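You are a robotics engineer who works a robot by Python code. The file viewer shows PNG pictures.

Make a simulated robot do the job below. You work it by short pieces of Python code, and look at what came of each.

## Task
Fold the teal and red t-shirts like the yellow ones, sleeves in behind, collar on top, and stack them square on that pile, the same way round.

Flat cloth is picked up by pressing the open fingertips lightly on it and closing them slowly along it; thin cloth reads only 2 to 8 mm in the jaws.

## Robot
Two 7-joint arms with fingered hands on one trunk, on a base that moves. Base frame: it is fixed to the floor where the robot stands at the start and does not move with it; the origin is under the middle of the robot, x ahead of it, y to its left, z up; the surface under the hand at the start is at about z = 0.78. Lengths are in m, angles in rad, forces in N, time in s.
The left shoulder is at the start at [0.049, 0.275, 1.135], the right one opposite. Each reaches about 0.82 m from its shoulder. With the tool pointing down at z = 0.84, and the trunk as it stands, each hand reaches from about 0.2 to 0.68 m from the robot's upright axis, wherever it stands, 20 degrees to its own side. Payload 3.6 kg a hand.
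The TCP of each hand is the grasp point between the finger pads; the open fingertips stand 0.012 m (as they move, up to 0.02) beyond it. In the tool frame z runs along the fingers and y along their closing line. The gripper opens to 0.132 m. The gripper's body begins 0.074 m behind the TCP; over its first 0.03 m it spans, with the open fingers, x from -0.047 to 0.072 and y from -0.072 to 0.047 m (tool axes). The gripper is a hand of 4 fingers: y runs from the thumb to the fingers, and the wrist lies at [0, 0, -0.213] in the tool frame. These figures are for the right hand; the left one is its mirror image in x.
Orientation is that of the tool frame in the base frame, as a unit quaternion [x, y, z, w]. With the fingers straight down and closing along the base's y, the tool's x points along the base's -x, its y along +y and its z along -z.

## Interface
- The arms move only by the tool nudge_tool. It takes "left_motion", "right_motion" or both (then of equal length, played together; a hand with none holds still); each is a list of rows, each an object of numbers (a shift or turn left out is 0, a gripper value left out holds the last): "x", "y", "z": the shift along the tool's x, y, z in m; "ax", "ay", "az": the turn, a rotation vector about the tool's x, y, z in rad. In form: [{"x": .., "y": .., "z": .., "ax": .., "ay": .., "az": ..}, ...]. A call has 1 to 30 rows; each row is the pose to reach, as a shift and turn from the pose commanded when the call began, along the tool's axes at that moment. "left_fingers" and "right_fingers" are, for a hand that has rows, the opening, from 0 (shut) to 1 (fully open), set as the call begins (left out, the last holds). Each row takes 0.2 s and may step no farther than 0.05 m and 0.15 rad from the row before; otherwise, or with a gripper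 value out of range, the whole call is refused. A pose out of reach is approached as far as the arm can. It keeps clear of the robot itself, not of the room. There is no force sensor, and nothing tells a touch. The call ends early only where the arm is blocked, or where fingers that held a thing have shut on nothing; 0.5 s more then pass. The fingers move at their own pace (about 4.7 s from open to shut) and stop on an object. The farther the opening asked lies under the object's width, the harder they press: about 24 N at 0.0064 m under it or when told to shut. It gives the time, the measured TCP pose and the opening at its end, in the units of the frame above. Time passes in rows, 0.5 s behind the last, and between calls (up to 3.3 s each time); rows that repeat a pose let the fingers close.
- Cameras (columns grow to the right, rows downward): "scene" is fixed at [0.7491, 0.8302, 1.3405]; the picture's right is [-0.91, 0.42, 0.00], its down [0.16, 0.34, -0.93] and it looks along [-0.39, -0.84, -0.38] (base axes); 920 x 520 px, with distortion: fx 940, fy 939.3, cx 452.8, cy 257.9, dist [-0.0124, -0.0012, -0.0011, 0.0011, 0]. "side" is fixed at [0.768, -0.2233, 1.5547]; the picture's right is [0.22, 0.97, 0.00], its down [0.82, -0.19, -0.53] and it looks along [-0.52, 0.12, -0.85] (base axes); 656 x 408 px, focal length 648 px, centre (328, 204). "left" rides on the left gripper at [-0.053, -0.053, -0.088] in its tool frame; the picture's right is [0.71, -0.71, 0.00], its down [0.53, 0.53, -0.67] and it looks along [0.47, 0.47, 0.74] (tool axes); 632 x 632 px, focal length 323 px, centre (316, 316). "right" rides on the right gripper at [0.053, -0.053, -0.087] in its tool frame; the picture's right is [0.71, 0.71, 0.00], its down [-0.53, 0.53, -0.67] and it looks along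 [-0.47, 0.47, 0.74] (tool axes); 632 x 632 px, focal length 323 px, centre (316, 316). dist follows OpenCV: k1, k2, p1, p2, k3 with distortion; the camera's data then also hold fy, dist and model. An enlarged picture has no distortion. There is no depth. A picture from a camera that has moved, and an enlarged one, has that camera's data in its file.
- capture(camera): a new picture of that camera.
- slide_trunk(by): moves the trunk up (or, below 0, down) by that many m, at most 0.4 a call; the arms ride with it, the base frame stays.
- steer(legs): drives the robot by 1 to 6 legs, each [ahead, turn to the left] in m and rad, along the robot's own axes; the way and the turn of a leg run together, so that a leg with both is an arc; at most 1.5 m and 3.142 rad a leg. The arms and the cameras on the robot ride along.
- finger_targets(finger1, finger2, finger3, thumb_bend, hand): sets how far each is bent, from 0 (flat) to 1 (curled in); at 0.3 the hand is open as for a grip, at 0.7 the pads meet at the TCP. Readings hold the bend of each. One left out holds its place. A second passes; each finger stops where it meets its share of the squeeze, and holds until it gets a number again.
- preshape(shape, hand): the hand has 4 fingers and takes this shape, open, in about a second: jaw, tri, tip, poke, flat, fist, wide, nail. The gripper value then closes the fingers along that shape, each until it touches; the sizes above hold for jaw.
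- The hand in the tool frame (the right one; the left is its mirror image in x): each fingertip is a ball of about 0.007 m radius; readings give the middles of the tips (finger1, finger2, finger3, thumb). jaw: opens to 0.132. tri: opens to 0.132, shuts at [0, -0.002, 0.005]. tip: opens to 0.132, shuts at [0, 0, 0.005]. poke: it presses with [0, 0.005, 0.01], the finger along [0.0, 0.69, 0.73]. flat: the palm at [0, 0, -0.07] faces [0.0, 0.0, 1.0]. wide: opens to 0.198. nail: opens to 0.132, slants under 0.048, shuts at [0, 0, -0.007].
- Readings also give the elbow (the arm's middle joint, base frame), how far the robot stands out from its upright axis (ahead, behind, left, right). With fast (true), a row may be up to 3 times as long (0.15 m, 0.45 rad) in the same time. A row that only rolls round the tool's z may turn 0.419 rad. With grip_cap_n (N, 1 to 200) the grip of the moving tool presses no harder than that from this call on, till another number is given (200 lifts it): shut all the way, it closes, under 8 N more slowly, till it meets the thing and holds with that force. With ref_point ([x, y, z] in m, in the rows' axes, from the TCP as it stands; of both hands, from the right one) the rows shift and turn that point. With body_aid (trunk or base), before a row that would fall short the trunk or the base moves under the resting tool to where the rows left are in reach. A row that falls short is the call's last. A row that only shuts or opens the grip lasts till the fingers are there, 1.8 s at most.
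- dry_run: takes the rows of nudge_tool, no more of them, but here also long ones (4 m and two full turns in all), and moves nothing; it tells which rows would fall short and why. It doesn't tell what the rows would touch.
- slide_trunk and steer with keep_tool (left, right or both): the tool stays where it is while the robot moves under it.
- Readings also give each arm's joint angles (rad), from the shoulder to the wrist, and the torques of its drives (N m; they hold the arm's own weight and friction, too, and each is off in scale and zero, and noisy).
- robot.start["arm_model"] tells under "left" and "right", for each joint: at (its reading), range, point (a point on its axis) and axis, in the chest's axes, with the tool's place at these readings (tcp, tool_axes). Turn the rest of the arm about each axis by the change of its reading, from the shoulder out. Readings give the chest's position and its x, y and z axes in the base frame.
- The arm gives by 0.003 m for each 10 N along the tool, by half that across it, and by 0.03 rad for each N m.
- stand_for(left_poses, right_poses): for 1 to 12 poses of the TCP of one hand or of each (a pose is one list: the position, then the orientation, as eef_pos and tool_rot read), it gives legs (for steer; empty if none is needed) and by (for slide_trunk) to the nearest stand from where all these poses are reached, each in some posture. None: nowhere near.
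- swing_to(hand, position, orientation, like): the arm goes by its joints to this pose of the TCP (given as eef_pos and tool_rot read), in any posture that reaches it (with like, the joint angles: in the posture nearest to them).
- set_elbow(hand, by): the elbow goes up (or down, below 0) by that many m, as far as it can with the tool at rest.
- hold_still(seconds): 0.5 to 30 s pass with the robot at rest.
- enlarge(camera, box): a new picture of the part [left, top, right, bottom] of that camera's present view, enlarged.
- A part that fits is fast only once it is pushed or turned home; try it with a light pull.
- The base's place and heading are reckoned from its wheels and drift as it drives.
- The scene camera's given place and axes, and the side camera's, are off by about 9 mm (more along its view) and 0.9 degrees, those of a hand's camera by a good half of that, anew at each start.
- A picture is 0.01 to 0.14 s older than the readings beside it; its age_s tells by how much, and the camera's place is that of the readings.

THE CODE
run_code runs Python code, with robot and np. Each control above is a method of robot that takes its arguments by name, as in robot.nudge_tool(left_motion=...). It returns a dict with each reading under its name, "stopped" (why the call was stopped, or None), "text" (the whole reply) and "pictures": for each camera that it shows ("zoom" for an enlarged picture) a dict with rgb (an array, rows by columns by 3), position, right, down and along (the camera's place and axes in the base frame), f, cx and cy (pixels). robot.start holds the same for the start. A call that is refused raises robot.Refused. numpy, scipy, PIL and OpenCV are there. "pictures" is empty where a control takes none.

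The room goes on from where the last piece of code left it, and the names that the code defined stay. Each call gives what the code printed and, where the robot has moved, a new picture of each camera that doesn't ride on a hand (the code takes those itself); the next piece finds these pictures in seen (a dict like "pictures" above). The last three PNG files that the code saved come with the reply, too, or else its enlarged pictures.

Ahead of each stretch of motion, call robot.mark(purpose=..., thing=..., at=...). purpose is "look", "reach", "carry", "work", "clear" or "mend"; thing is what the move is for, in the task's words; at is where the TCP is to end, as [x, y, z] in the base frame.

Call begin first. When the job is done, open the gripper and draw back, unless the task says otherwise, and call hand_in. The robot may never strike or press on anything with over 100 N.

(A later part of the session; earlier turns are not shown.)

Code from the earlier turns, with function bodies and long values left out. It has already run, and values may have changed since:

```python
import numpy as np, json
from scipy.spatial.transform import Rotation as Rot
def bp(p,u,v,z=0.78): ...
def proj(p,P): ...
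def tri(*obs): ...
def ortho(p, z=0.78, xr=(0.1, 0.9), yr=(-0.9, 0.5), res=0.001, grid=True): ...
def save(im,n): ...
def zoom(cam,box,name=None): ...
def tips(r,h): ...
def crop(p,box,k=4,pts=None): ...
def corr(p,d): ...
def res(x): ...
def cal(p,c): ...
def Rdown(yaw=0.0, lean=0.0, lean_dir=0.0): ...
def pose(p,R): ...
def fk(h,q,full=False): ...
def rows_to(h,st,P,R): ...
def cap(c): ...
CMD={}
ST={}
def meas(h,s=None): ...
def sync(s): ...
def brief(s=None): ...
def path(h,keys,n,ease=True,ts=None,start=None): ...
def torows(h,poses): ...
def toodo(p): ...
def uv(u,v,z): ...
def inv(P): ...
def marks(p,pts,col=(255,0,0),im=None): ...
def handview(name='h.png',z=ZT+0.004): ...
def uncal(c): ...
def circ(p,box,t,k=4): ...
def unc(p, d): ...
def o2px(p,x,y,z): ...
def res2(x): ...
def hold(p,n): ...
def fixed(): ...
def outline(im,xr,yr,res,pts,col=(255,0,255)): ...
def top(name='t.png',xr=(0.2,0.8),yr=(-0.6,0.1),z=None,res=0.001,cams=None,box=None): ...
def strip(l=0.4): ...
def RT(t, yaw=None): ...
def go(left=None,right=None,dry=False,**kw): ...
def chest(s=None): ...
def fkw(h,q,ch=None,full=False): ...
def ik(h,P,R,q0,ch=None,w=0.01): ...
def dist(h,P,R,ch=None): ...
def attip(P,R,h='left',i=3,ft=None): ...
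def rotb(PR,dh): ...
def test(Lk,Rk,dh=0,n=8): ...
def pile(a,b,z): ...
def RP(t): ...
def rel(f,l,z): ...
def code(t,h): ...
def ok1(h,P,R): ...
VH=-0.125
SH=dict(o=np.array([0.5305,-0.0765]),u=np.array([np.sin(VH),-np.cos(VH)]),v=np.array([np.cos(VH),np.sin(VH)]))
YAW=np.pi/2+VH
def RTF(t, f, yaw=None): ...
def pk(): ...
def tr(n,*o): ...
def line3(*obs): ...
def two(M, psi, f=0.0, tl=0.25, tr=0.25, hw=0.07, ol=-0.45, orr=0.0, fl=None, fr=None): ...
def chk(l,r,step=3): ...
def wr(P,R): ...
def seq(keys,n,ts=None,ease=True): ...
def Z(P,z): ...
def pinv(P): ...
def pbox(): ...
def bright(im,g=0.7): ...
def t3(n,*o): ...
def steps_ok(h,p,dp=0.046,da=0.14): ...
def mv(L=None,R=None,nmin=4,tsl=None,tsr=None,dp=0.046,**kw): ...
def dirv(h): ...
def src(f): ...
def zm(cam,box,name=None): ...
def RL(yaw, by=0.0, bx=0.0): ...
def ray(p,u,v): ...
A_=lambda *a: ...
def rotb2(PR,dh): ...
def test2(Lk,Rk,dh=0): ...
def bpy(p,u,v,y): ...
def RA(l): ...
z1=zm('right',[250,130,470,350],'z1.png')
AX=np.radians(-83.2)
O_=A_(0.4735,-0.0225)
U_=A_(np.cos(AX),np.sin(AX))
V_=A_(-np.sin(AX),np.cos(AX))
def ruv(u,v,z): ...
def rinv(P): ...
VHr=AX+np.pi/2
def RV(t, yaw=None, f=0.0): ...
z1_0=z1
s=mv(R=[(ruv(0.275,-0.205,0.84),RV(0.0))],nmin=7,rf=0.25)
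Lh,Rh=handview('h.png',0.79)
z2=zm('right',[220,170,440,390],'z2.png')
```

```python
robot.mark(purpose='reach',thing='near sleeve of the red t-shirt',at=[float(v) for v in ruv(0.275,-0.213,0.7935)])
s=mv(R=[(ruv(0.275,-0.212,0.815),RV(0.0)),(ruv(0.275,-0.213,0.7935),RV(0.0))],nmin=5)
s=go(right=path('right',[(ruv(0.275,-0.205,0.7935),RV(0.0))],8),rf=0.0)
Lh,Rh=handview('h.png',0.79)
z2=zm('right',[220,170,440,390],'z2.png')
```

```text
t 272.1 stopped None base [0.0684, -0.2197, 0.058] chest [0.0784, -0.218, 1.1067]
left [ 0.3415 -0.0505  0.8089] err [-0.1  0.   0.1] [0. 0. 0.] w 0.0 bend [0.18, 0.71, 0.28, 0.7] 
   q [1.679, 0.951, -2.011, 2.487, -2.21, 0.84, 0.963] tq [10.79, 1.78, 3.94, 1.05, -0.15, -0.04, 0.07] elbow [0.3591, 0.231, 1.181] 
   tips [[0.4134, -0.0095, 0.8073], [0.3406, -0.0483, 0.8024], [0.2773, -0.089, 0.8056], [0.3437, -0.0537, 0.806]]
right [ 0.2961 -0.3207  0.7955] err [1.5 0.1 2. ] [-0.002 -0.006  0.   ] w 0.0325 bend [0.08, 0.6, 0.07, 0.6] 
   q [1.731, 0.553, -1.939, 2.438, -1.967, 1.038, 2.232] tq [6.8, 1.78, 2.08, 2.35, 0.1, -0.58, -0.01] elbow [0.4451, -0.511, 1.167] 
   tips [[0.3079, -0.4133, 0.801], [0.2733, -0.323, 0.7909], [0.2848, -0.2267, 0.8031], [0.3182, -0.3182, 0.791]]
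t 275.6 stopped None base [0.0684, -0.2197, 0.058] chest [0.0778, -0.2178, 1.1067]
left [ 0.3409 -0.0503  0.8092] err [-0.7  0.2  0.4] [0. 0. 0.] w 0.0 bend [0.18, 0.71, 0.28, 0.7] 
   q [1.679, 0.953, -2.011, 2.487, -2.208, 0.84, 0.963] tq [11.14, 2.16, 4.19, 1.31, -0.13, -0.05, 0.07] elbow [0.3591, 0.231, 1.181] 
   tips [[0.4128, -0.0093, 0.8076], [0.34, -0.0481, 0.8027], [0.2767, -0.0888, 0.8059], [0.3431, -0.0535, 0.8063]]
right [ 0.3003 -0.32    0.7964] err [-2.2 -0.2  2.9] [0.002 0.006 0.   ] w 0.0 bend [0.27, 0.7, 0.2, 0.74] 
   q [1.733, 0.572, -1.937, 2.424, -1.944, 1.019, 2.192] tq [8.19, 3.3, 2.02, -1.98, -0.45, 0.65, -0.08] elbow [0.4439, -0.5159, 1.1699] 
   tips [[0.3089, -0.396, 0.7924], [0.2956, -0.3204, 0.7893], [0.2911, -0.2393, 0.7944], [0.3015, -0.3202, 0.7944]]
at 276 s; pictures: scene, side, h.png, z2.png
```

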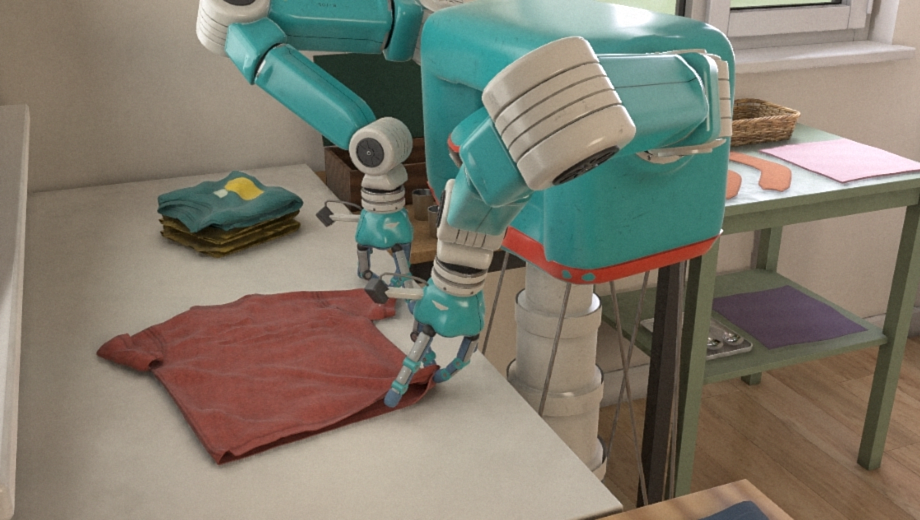

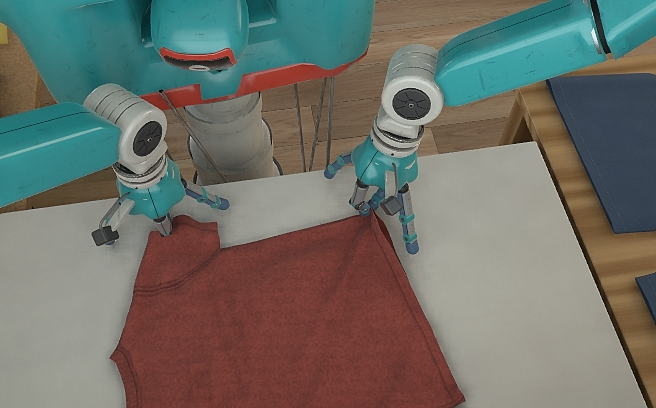

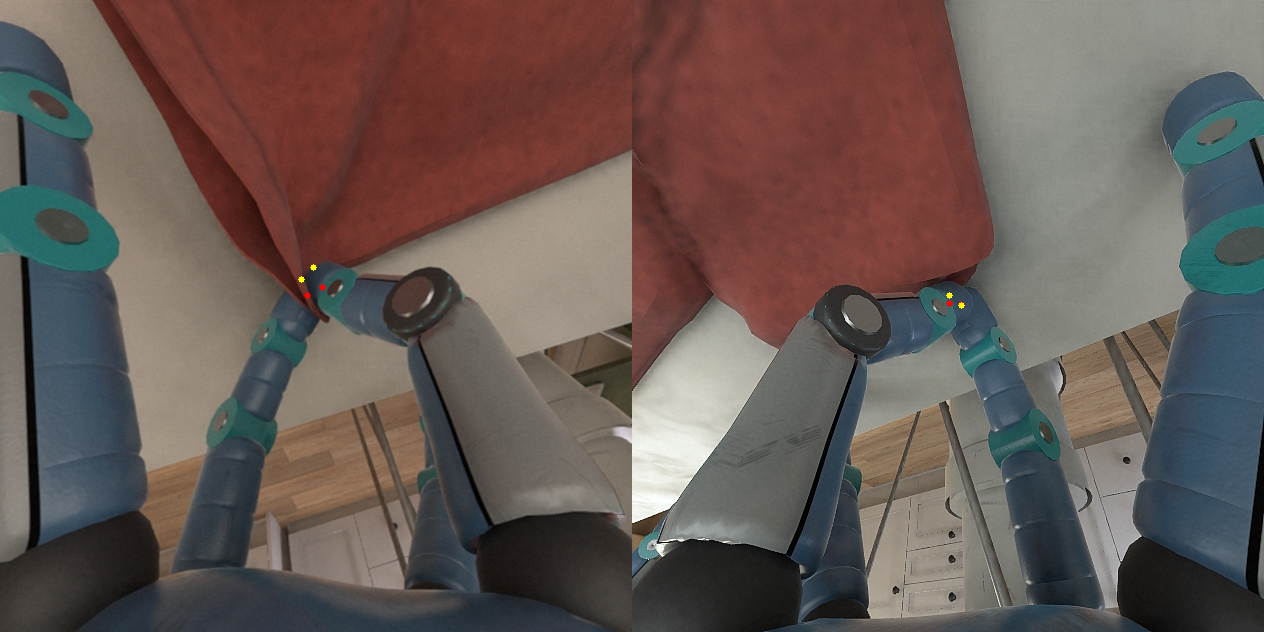

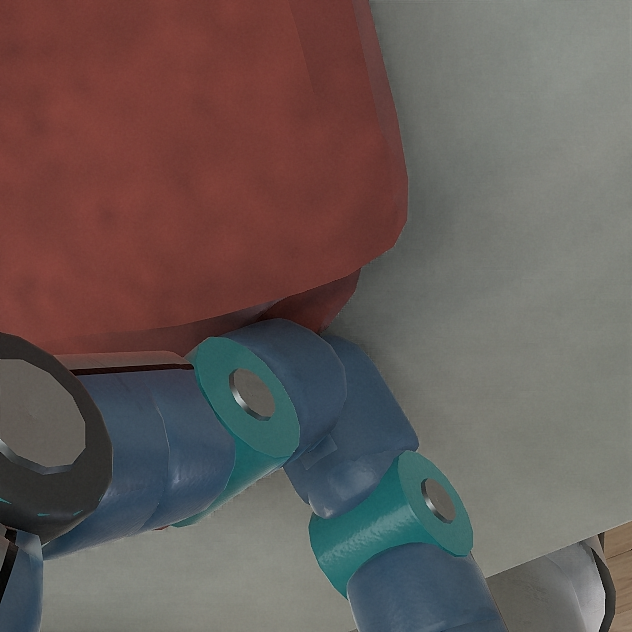

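```python
print(rinv(CMD['left'][0]),rinv(CMD['right'][0]))
LK=[(ruv(0.012,-0.128,0.826),RL(48,0.30,-0.03)),(ruv(0.012,-0.10,0.840),RL(85,0.38,0.15)),(ruv(0.012,-0.072,0.834),RL(115,0.38,0.32)),(ruv(0.012,-0.052,0.820),RL(130,0.36,0.42))]
RK=[(ruv(0.275,-0.19,0.842),RV(0.08)),(ruv(0.275,-0.125,0.895),RV(0.3)),(ruv(0.275,-0.045,0.88),RV(0.55)),(ruv(0.275,0.003,0.83),RV(0.7))]
test2(LK,RK)
robot.mark(purpose='work',thing='red t-shirt (fold the near side and sleeve in)',at=[float(v) for v in RK[-1][0]])
s=mv(L=LK[:1],R=RK[:1],nmin=5)
Lh,Rh=handview('h.png',0.79)
z2=zm('scene',[300,220,480,380],'z2.png')
```

```text
[ 0.0122 -0.1343] [ 0.275 -0.205]
dh 0 ['every row is in reach'] [0.266, 0.322, 0.385, 0.429] [0.276, 0.364, 0.488, 0.57]
t 277.3 stopped None base [0.0684, -0.2197, 0.058] chest [0.0788, -0.2178, 1.1037]
left [ 0.3479 -0.0498  0.8267] err [ 0.1 -0.2  0.7] [-0.002 -0.002 -0.004] w 0.0 bend [0.18, 0.7, 0.28, 0.7] 
   q [1.691, 1.066, -1.96, 2.449, -1.944, 0.724, 1.004] tq [10.56, 2.55, 4.21, 0.92, -0.14, -0.05, 0.05] elbow [0.3379, 0.2561, 1.189] 
   tips [[0.404, 0.0086, 0.8094], [0.3441, -0.0478, 0.8194], [0.2977, -0.1043, 0.8376], [0.3504, -0.0526, 0.8237]]
right [ 0.318  -0.3183  0.841 ] err [ 0.6 -0.2 -1. ] [-0.002 -0.002  0.002] w 0.0 bend [0.32, 0.7, 0.22, 0.69] 
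   q [1.857, 0.682, -1.866, 2.391, -1.62, 0.972, 1.941] tq [8.08, 3.2, 3.5, 0.62, 0.02, -0.05, -0.02] elbow [0.4321, -0.537, 1.2141] 
   tips [[0.3256, -0.3876, 0.8349], [0.3128, -0.319, 0.835], [0.3083, -0.2385, 0.8376], [0.3207, -0.3172, 0.8378]]
at 277 s; pictures: scene, side, h.png, z2.png
```

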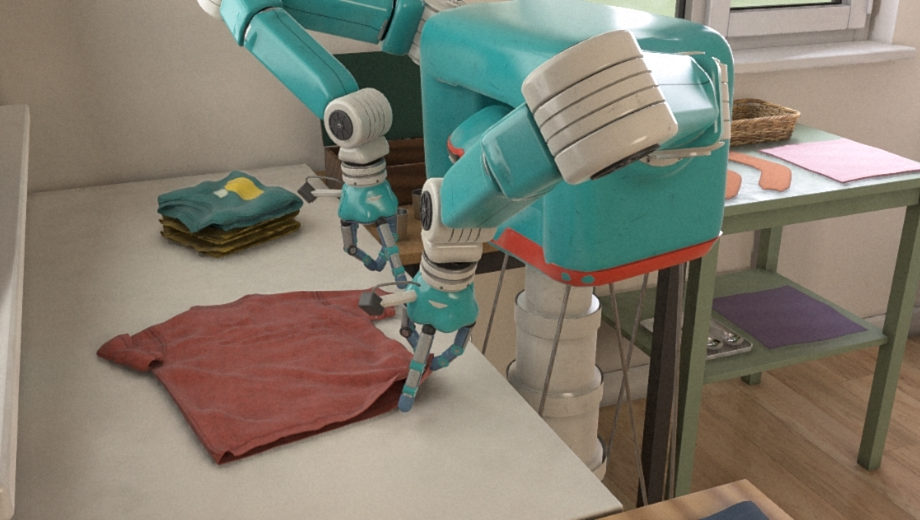

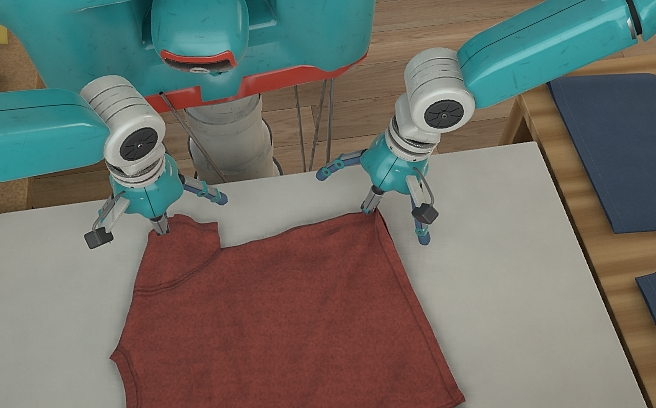

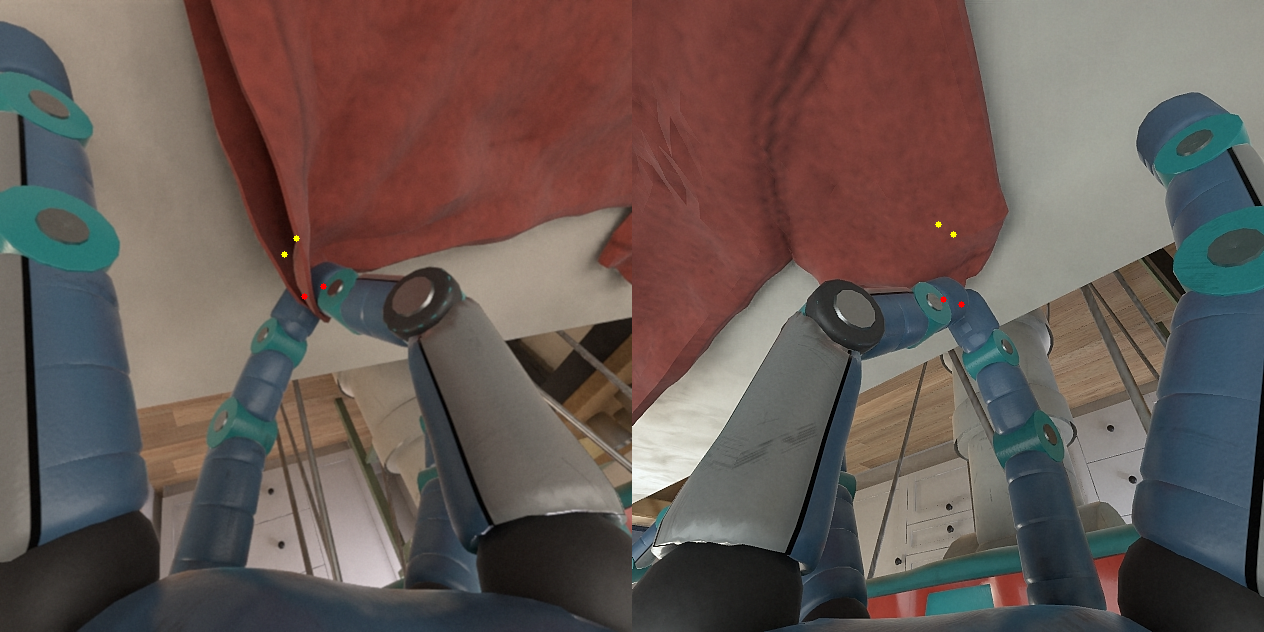

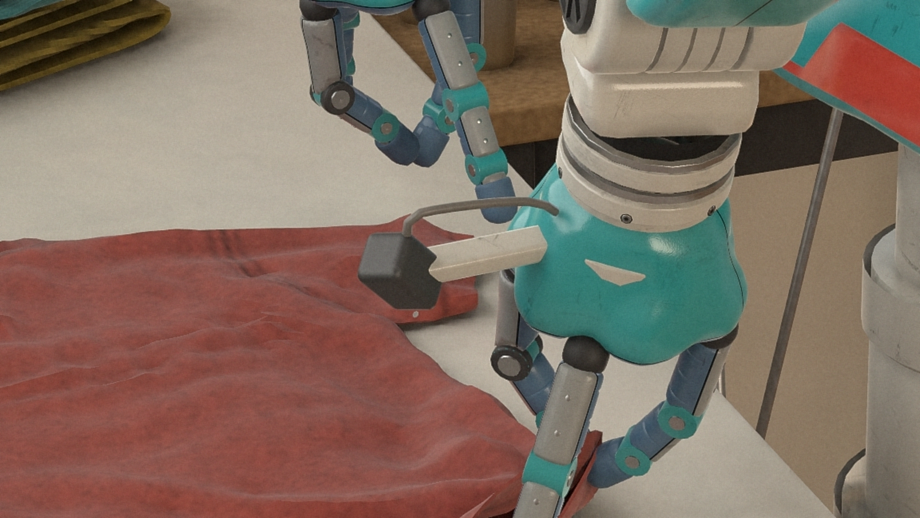

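```python
z2=zm('right',[140,120,420,400],'z2.png')
z3=zm('side',[130,200,240,270],'z3.png')
S,D=fixed()
for nm,(u,v) in dict(top=(1007,210),a=(995,247),b=(978,275),c=(795,258),sh=(965,0)).items(): print(nm,[rinv(bp(Rh,u-632,v,z)) for z in(0.79,0.80,0.81)])
top('t.png',(0.25,0.65),(-0.45,0.05),z=0.79,cams=(D,),res=0.0005)
```

```text
top [array([ 0.2987, -0.203 ]), array([ 0.3005, -0.1976]), array([ 0.3023, -0.1923])]
a [array([ 0.2839, -0.2133]), array([ 0.2869, -0.2071]), array([ 0.2899, -0.2009])]
b [array([ 0.2681, -0.2196]), array([ 0.2724, -0.2129]), array([ 0.2767, -0.2062])]
c [array([ 0.2183, -0.1516]), array([ 0.2266, -0.1504]), array([ 0.2349, -0.1492])]
sh [array([ 0.3287, -0.145 ]), array([ 0.3281, -0.1443]), array([ 0.3275, -0.1436])]
at 277 s; pictures: z2.png, z3.png, t.png
```

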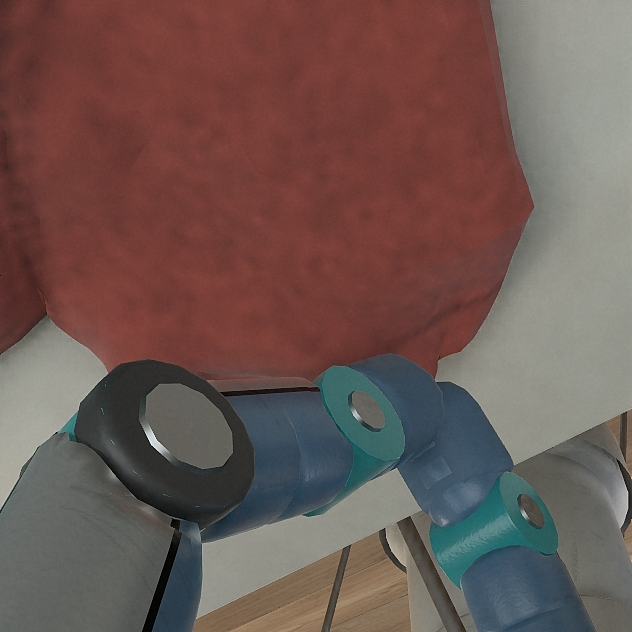

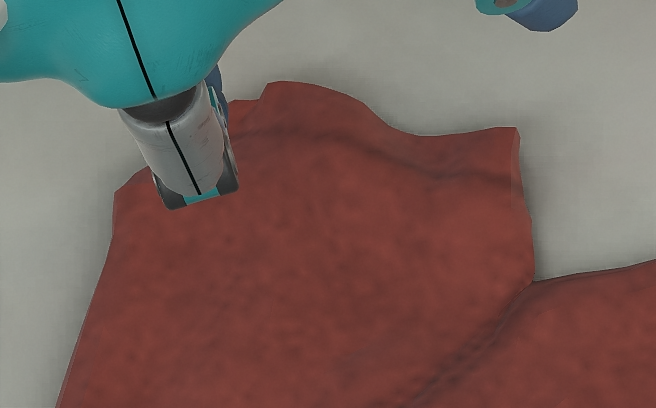

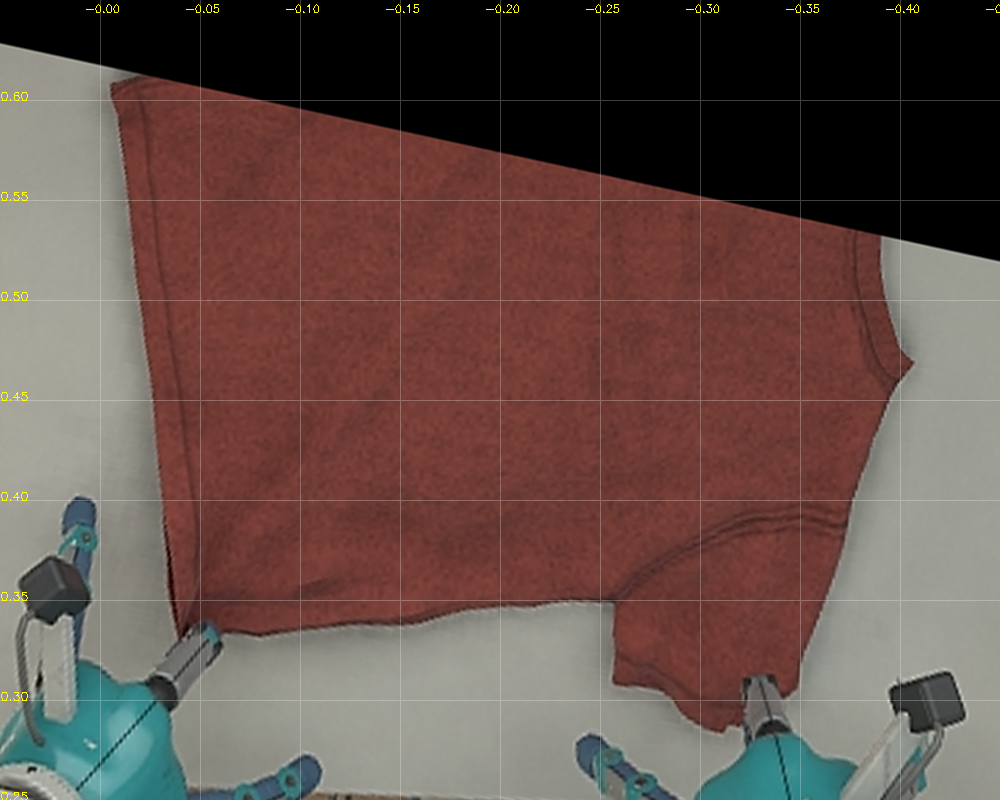

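```python
t3('corner',(z2,533,208),(z3,116,192))
for nm,(u,v) in dict(a=(116,192),b=(108,255),c=(57,405)).items(): print(nm,np.round(bp(z3,u,v,0.79),4))
for nm,(u,v) in dict(a=(533,208),b=(513,155),c=(492,0),d=(490,320)).items(): print(nm,np.round(bp(z2,u,v,0.79),4))
AX=np.radians(-84.3); O_=A_(0.472,-0.024); U_=A_(np.cos(AX),np.sin(AX)); V_=A_(-np.sin(AX),np.cos(AX)); VHr=AX+np.pi/2
print(rinv([0.303,-0.349]),rinv([0.468,-0.406]),rinv([0.349,-0.257]),rinv([0.606,-0.006]),rinv(CMD['left'][0]))
```

```text
corner [ 0.3153 -0.3449  0.8053] [0.0005, 0.0005]
a [ 0.3065 -0.3477  0.79  ]
b [ 0.3226 -0.3507  0.79  ]
c [ 0.3582 -0.3644  0.79  ]
a [ 0.3062 -0.343   0.79  ]
b [ 0.317  -0.3454  0.79  ]
c [ 0.3395 -0.3555  0.79  ]
d [ 0.2902 -0.3232  0.79  ]
[ 0.3066 -0.2004] [ 0.3797 -0.0419] [ 0.2196 -0.1455] [-0.0046  0.1351] [ 0.0131 -0.1261]
at 277 s; pictures: none, as the robot has not moved
```

```python
RS=Rdown(np.radians(150)); c0=A_(0.317,-0.339,0); dS=A_(np.cos(np.radians(60)),np.sin(np.radians(60)),0)
robot.mark(purpose='mend',thing='near sleeve of the red t-shirt (grip it again at its top corner)',at=[0.317,-0.339,0.793])
s=go(right=path('right',[(Z(c0,0.835),RS)],8),rf=0.27)
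Rh=cap('right'); t=tips(ST['s'],'right')[[1,3]]; g=t.copy(); g[:,2]=0.79
save(marks(Rh,g,(255,255,0),marks(Rh,t)),'r0.png')
s=go(right=path('right',[(Z(c0,0.793),RS)],5))
Rh=cap('right'); save(Rh['rgb'],'r1.png')
z3=zm('side',[110,190,240,270],'z3.png')
```

```text
t 279.4 stopped None base [0.0684, -0.2197, 0.058] chest [0.0788, -0.2178, 1.1052]
left [ 0.3478 -0.0497  0.8264] err [-0.  -0.1  0.4] [-0.002 -0.002 -0.004] w 0.0 bend [0.18, 0.7, 0.28, 0.7] 
   q [1.686, 1.063, -1.962, 2.447, -1.951, 0.723, 1.005] tq [11.29, 1.92, 4.23, 0.89, -0.02, -0.11, 0.05] elbow [0.3379, 0.2561, 1.189] 
   tips [[0.4039, 0.0087, 0.8091], [0.344, -0.0477, 0.8191], [0.2976, -0.1042, 0.8373], [0.3503, -0.0525, 0.8234]]
right [ 0.3173 -0.3391  0.8345] err [ 0.3 -0.1 -0.5] [-0.001 -0.002 -0.002] w 0.0362 bend [0.04, 0.59, 0.05, 0.58] 
   q [1.894, 0.696, -1.965, 2.484, -1.81, 0.937, 1.161] tq [8.12, 2.46, 3.58, 1.21, -0.02, 0.05, -0.02] elbow [0.4279, -0.539, 1.2251] 
   tips [[0.401, -0.3881, 0.8445], [0.3047, -0.3609, 0.829], [0.2344, -0.2907, 0.8432], [0.3303, -0.3177, 0.829]]
t 280.9 stopped None base [0.0684, -0.2197, 0.058] chest [0.0787, -0.2179, 1.1035]
left [ 0.3476 -0.0497  0.8265] err [-0.2 -0.1  0.5] [-0.002 -0.002 -0.004] w 0.0 bend [0.18, 0.7, 0.28, 0.7] 
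   q [1.691, 1.066, -1.96, 2.449, -1.946, 0.724, 1.004] tq [11.45, 2.31, 4.43, 0.93, 0.0, -0.09, 0.1] elbow [0.3381, 0.2571, 1.1889] 
   tips [[0.4037, 0.0087, 0.8092], [0.3438, -0.0477, 0.8192], [0.2974, -0.1042, 0.8374], [0.3501, -0.0525, 0.8235]]
right [ 0.3178 -0.3385  0.7954] err [0.8 0.5 2.4] [ 0.001 -0.004 -0.005] w 0.0365 bend [0.04, 0.59, 0.05, 0.59] 
   q [1.792, 0.635, -2.018, 2.433, -1.955, 0.944, 1.222] tq [6.27, 2.3, 1.7, 1.58, 0.15, -0.07, 0.0] elbow [0.439, -0.5309, 1.188] 
   tips [[0.4013, -0.3877, 0.8055], [0.3051, -0.3603, 0.7898], [0.235, -0.2899, 0.804], [0.3302, -0.3176, 0.7905]]
at 281 s; pictures: scene, side, r0.png, r1.png, z3.png
```

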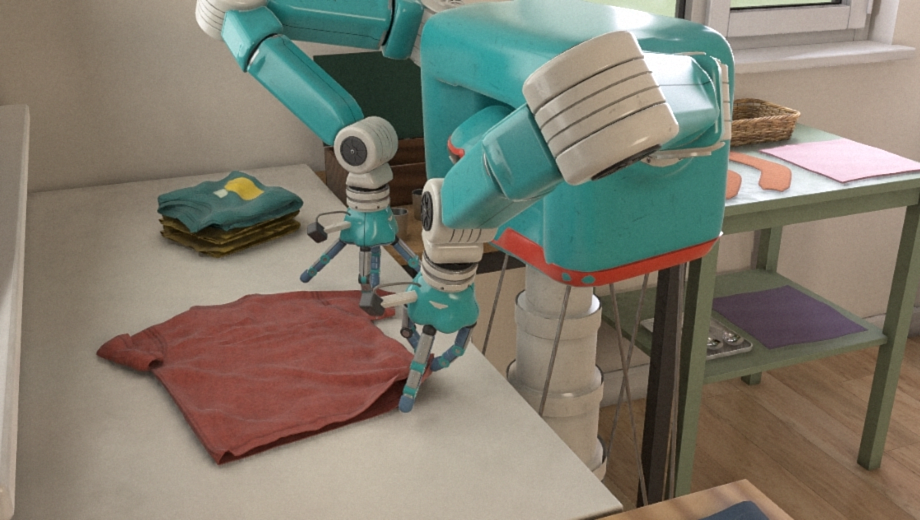

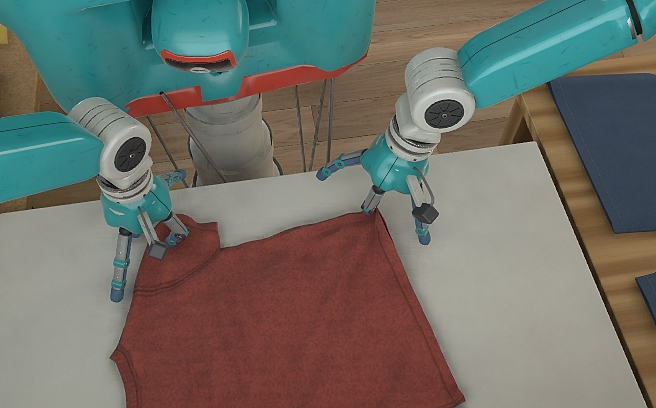

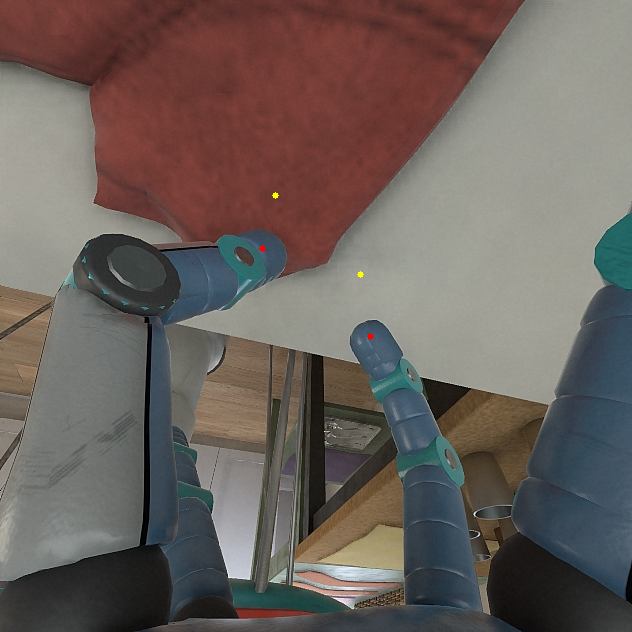

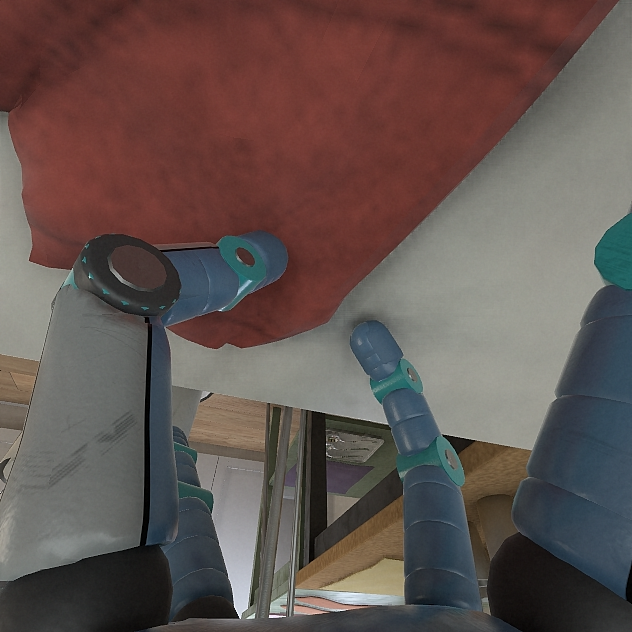

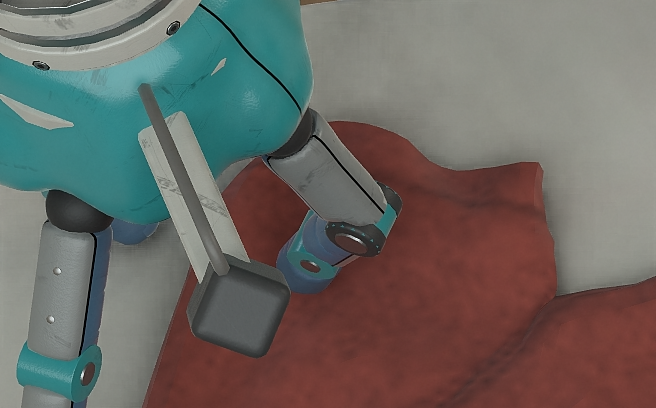

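```python
s=go(right=path('right',[(Z(c0+0.006*dS,0.7928),RS)],8),rf=0.0)
Rh=cap('right'); save(Rh['rgb'],'r1.png')
z2=zm('right',[220,190,420,390],'z2.png')
z3=zm('scene',[330,250,440,330],'z3.png')
```

```text
t 284.6 stopped None base [0.0684, -0.2197, 0.058] chest [0.0786, -0.2179, 1.1035]
left [ 0.3475 -0.0497  0.8266] err [-0.3 -0.1  0.6] [-0.002 -0.002 -0.004] w 0.0 bend [0.18, 0.7, 0.28, 0.7] 
   q [1.691, 1.066, -1.96, 2.45, -1.946, 0.724, 1.002] tq [10.96, 1.82, 4.38, 0.99, -0.02, -0.08, 0.14] elbow [0.3381, 0.256, 1.189] 
   tips [[0.4036, 0.0087, 0.8093], [0.3437, -0.0477, 0.8193], [0.2973, -0.1042, 0.8375], [0.35, -0.0525, 0.8236]]
right [ 0.3201 -0.3339  0.7941] err [ 0.1 -0.1  1.3] [ 0.001 -0.004 -0.005] w 0.012 bend [0.27, 0.75, 0.27, 0.61] 
   q [1.791, 0.623, -2.009, 2.414, -1.939, 0.942, 1.21] tq [7.6, 2.07, 3.24, 0.14, -0.11, -0.25, -0.02] elbow [0.4401, -0.5279, 1.187] 
   tips [[0.3864, -0.3719, 0.7899], [0.3222, -0.3292, 0.7912], [0.2558, -0.296, 0.7898], [0.329, -0.3188, 0.7905]]
at 285 s; pictures: scene, side, r1.png, z2.png, z3.png
```

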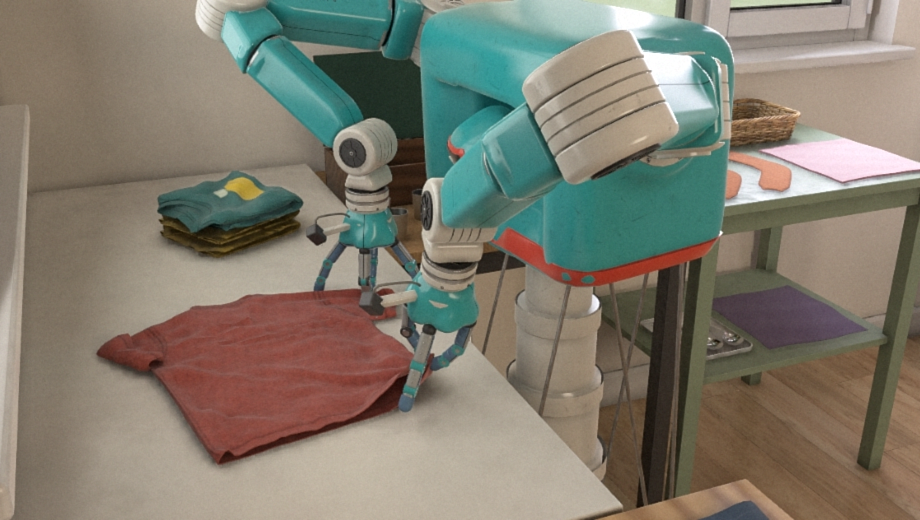

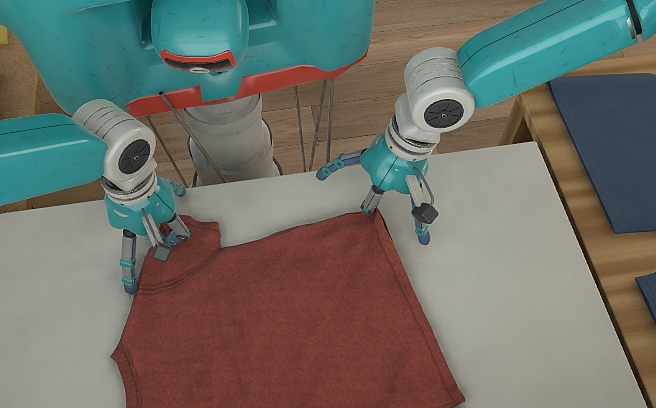

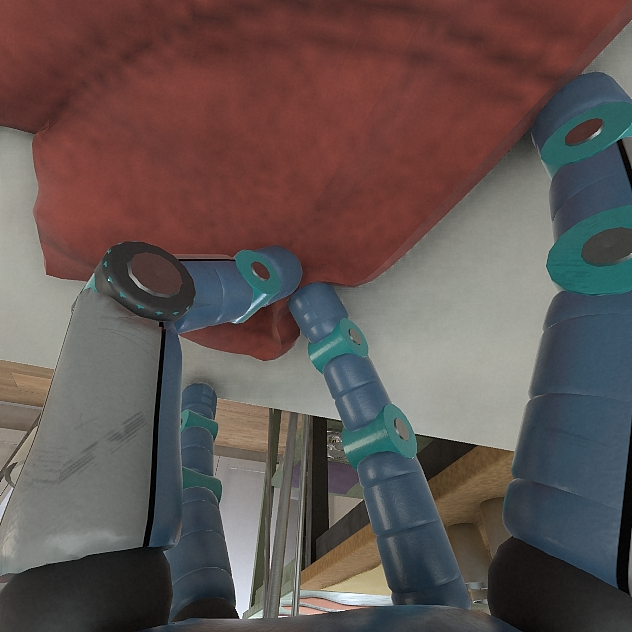

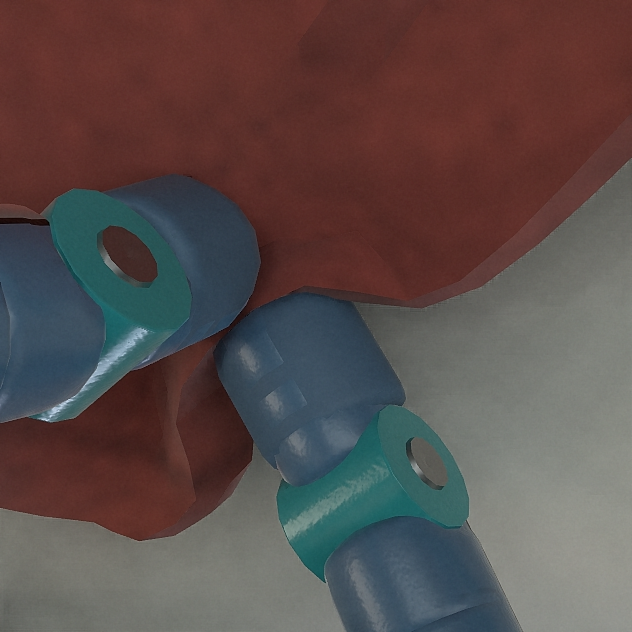

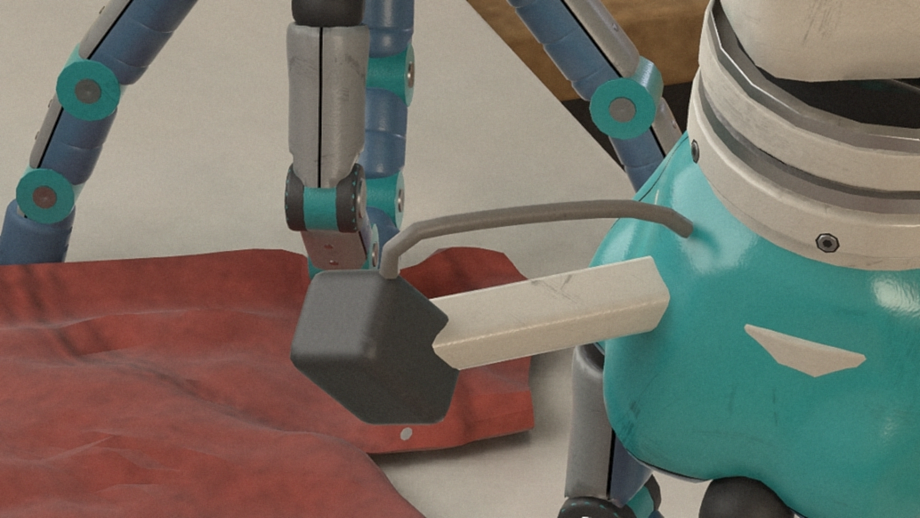

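```python
print(rinv(CMD['right'][0]))
robot.mark(purpose='work',thing='red t-shirt (fold the near side and sleeve in)',at=[float(v) for v in ruv(0.29,0.0,0.83)])
s=go(right=path('right',[(ruv(0.293,-0.175,0.835),RV(0.05,np.radians(143),0.08))],5))
Rh=cap('right'); save(Rh['rgb'],'r1.png')
z3=zm('scene',[320,220,460,330],'z3.png')
```

```text
[ 0.2932 -0.182 ]
t 286.1 stopped None base [0.0684, -0.2197, 0.058] chest [0.0785, -0.2179, 1.1048]
left [ 0.3478 -0.0496  0.8265] err [-0.  -0.   0.5] [-0.002 -0.002 -0.004] w 0.0 bend [0.18, 0.7, 0.28, 0.7] 
   q [1.688, 1.065, -1.96, 2.447, -1.95, 0.724, 1.004] tq [10.81, 2.08, 4.22, 0.8, -0.06, -0.09, 0.1] elbow [0.3381, 0.256, 1.189] 
   tips [[0.4039, 0.0088, 0.8092], [0.344, -0.0476, 0.8192], [0.2976, -0.1041, 0.8374], [0.3503, -0.0524, 0.8235]]
right [ 0.3272 -0.3329  0.8343] err [ 0.2  0.  -0.7] [-0.    -0.     0.004] w 0.012 bend [0.27, 0.75, 0.28, 0.61] 
   q [1.861, 0.773, -1.962, 2.44, -1.754, 0.859, 1.129] tq [7.83, 2.93, 3.78, 0.3, 0.06, -0.1, -0.01] elbow [0.4241, -0.565, 1.2201] 
   tips [[0.3884, -0.3774, 0.8229], [0.3296, -0.3282, 0.8316], [0.2674, -0.288, 0.837], [0.3375, -0.3187, 0.831]]
at 286 s; pictures: scene, side, r1.png, z3.png
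```

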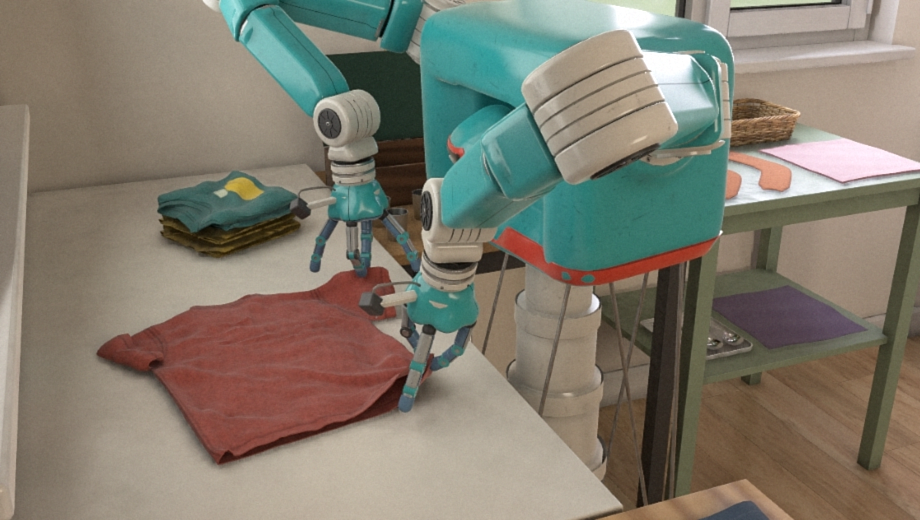

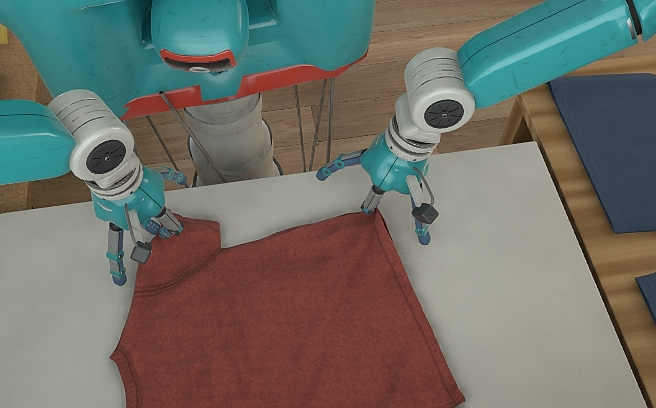

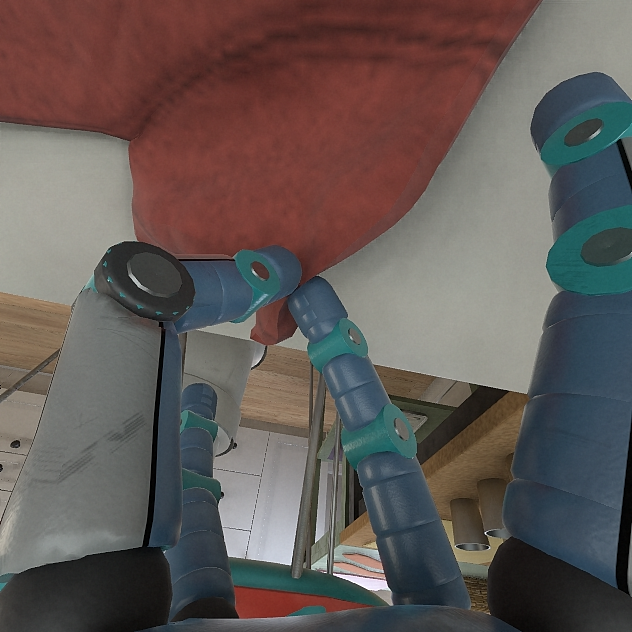

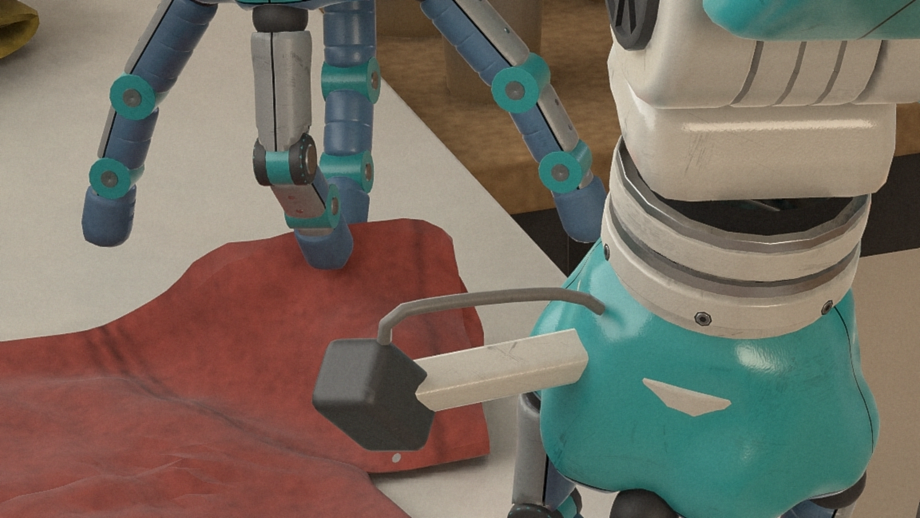

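```python
LK=[(ruv(0.012,-0.102,0.840),RL(82,0.38,0.13)),(ruv(0.012,-0.075,0.835),RL(112,0.38,0.30)),(ruv(0.012,-0.055,0.820),RL(130,0.36,0.42))]
RK=[(ruv(0.293,-0.125,0.875),RV(0.25,np.radians(110),0.2)),(ruv(0.292,-0.065,0.868),RV(0.42,np.radians(78),0.28)),(ruv(0.29,-0.018,0.830),RV(0.52,np.radians(58),0.3))]
ts=[0.36,0.7,1.0]
l=path('left',LK,16,ts=ts); r=path('right',RK,16,ts=ts); chk(l,r)
for h,(P,R) in(('left',l[-1]),('right',r[-1])):
    print(h,[np.round(P+R@np.array(t),3) for t in ST['s'][h+'_fingertips']])
s=mv(L=LK,R=RK,nmin=16,tsl=ts,tsr=ts)
S,D=fixed()
top('t.png',(0.25,0.75),(-0.5,0.05),z=0.795,cams=(S,D))
Lh,Rh=handview('h.png',0.79)
zS=zm('scene',[80,230,480,480],'zS.png')
```

```text
['every row is in reach'] 6
[0.268, 0.289, 0.323, 0.368, 0.402, 0.423]
[0.267, 0.295, 0.344, 0.41, 0.46, 0.493]
left [array([0.365, 0.022, 0.819]), array([ 0.412, -0.046,  0.818]), array([ 0.465, -0.1  ,  0.817]), array([ 0.419, -0.041,  0.815])]
right [array([ 0.447, -0.382,  0.83 ]), array([ 0.485, -0.315,  0.825]), array([ 0.514, -0.247,  0.822]), array([ 0.494, -0.321,  0.817])]
t 289.8 stopped None base [0.0684, -0.2197, 0.058] chest [0.079, -0.218, 1.1043]
left [ 0.4189 -0.0414  0.8201] err [0.4 0.  0.1] [-0.004 -0.001 -0.003] w 0.0 bend [0.18, 0.71, 0.28, 0.7] 
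   q [1.62, 0.93, -1.901, 1.801, -0.836, 0.962, 1.381] tq [13.1, 3.4, 5.27, -0.24, 0.13, 0.13, 0.06] elbow [0.364, 0.2289, 1.1629] 
   tips [[0.3656, 0.0219, 0.8186], [0.4143, -0.0454, 0.8181], [0.4654, -0.1001, 0.817], [0.4198, -0.0403, 0.8137]]
right [ 0.483  -0.3151  0.8292] err [ 0.1 -0.7 -0.8] [ 0.003 -0.002  0.001] w 0.0118 bend [0.27, 0.75, 0.28, 0.61] 
   q [1.648, 0.689, -1.885, 1.436, -0.693, 1.206, 1.216] tq [11.52, 4.07, 4.06, -1.09, 0.16, 0.08, -0.03] elbow [0.4401, -0.5589, 1.1521] 
   tips [[0.4472, -0.3828, 0.8292], [0.4868, -0.317, 0.823], [0.5142, -0.2475, 0.8217], [0.4951, -0.322, 0.8164]]
at 291 s; pictures: scene, side, t.png, h.png, zS.png
```

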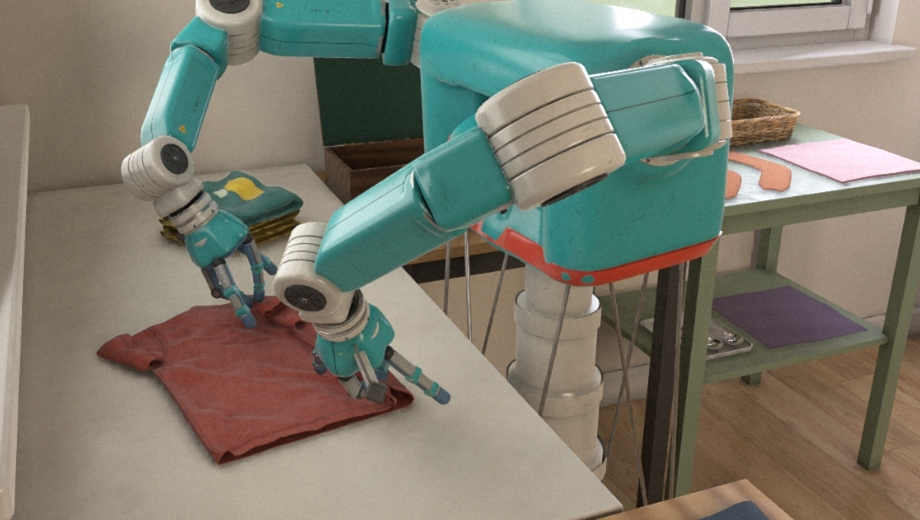

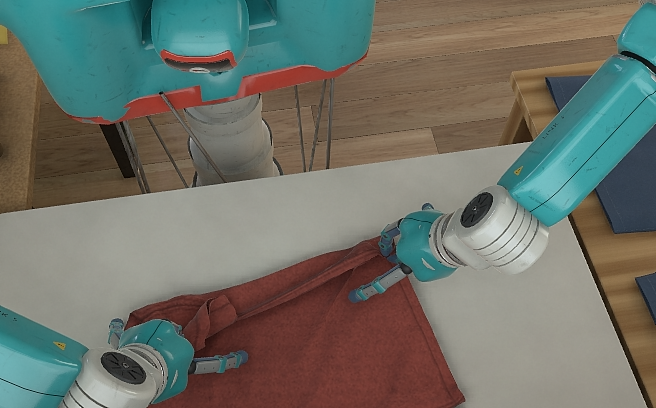

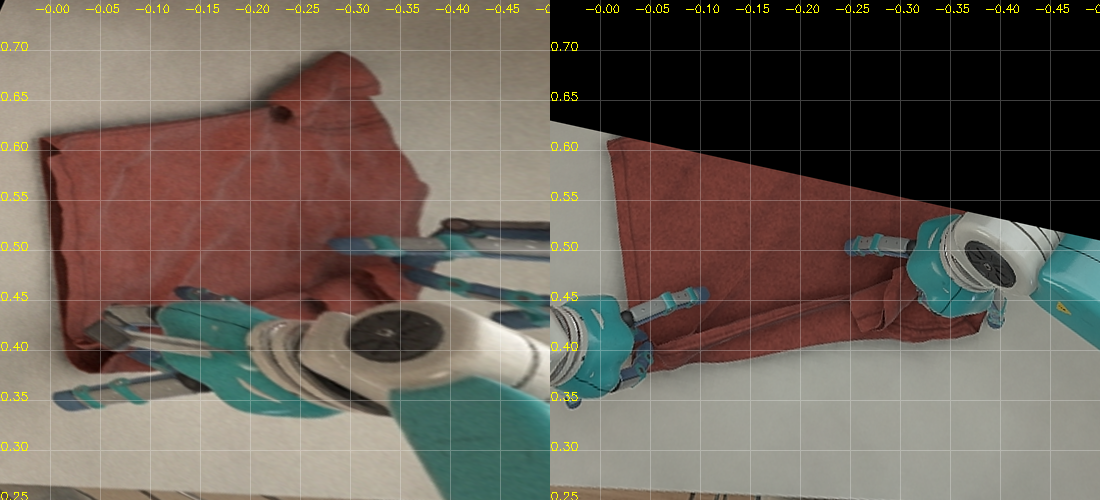

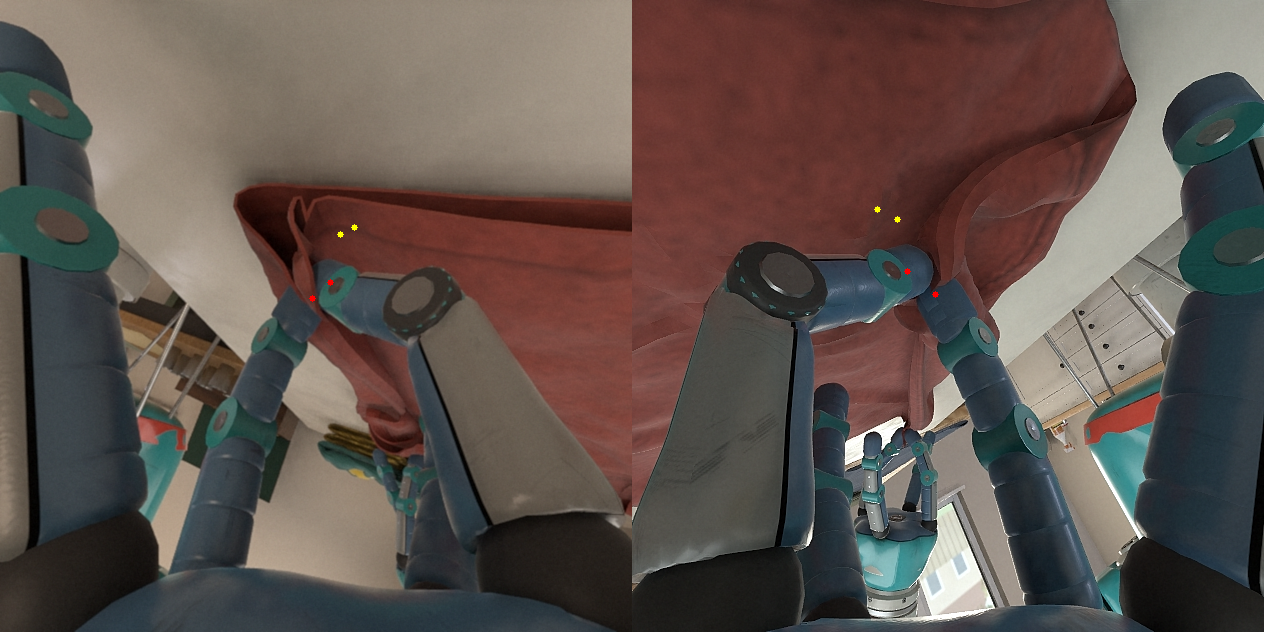

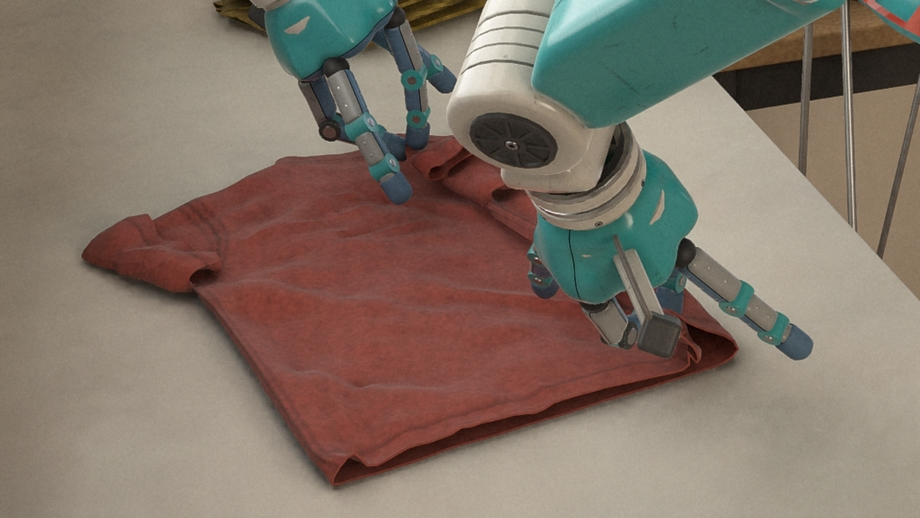

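```python
z1=zm('side',[110,270,290,390],'z1.png')
z2=zm('scene',[225,275,335,345],'z2.png')
z3=zm('left',[330,370,470,490],'z3.png')
for p in[(130,318),(160,300),(200,294),(240,284),(300,263),(345,249),(378,238)]: print(p,rinv(bp(D,*p,0.798)))
```

```text
(130, 318) [ 0.3471 -0.0801]
(160, 300) [ 0.3078 -0.0924]
(200, 294) [ 0.2587 -0.085 ]
(240, 284) [ 0.2077 -0.0829]
(300, 263) [ 0.1269 -0.0879]
(345, 249) [ 0.065  -0.0893]
(378, 238) [ 0.0182 -0.0915]
at 291 s; pictures: z1.png, z2.png, z3.png
```

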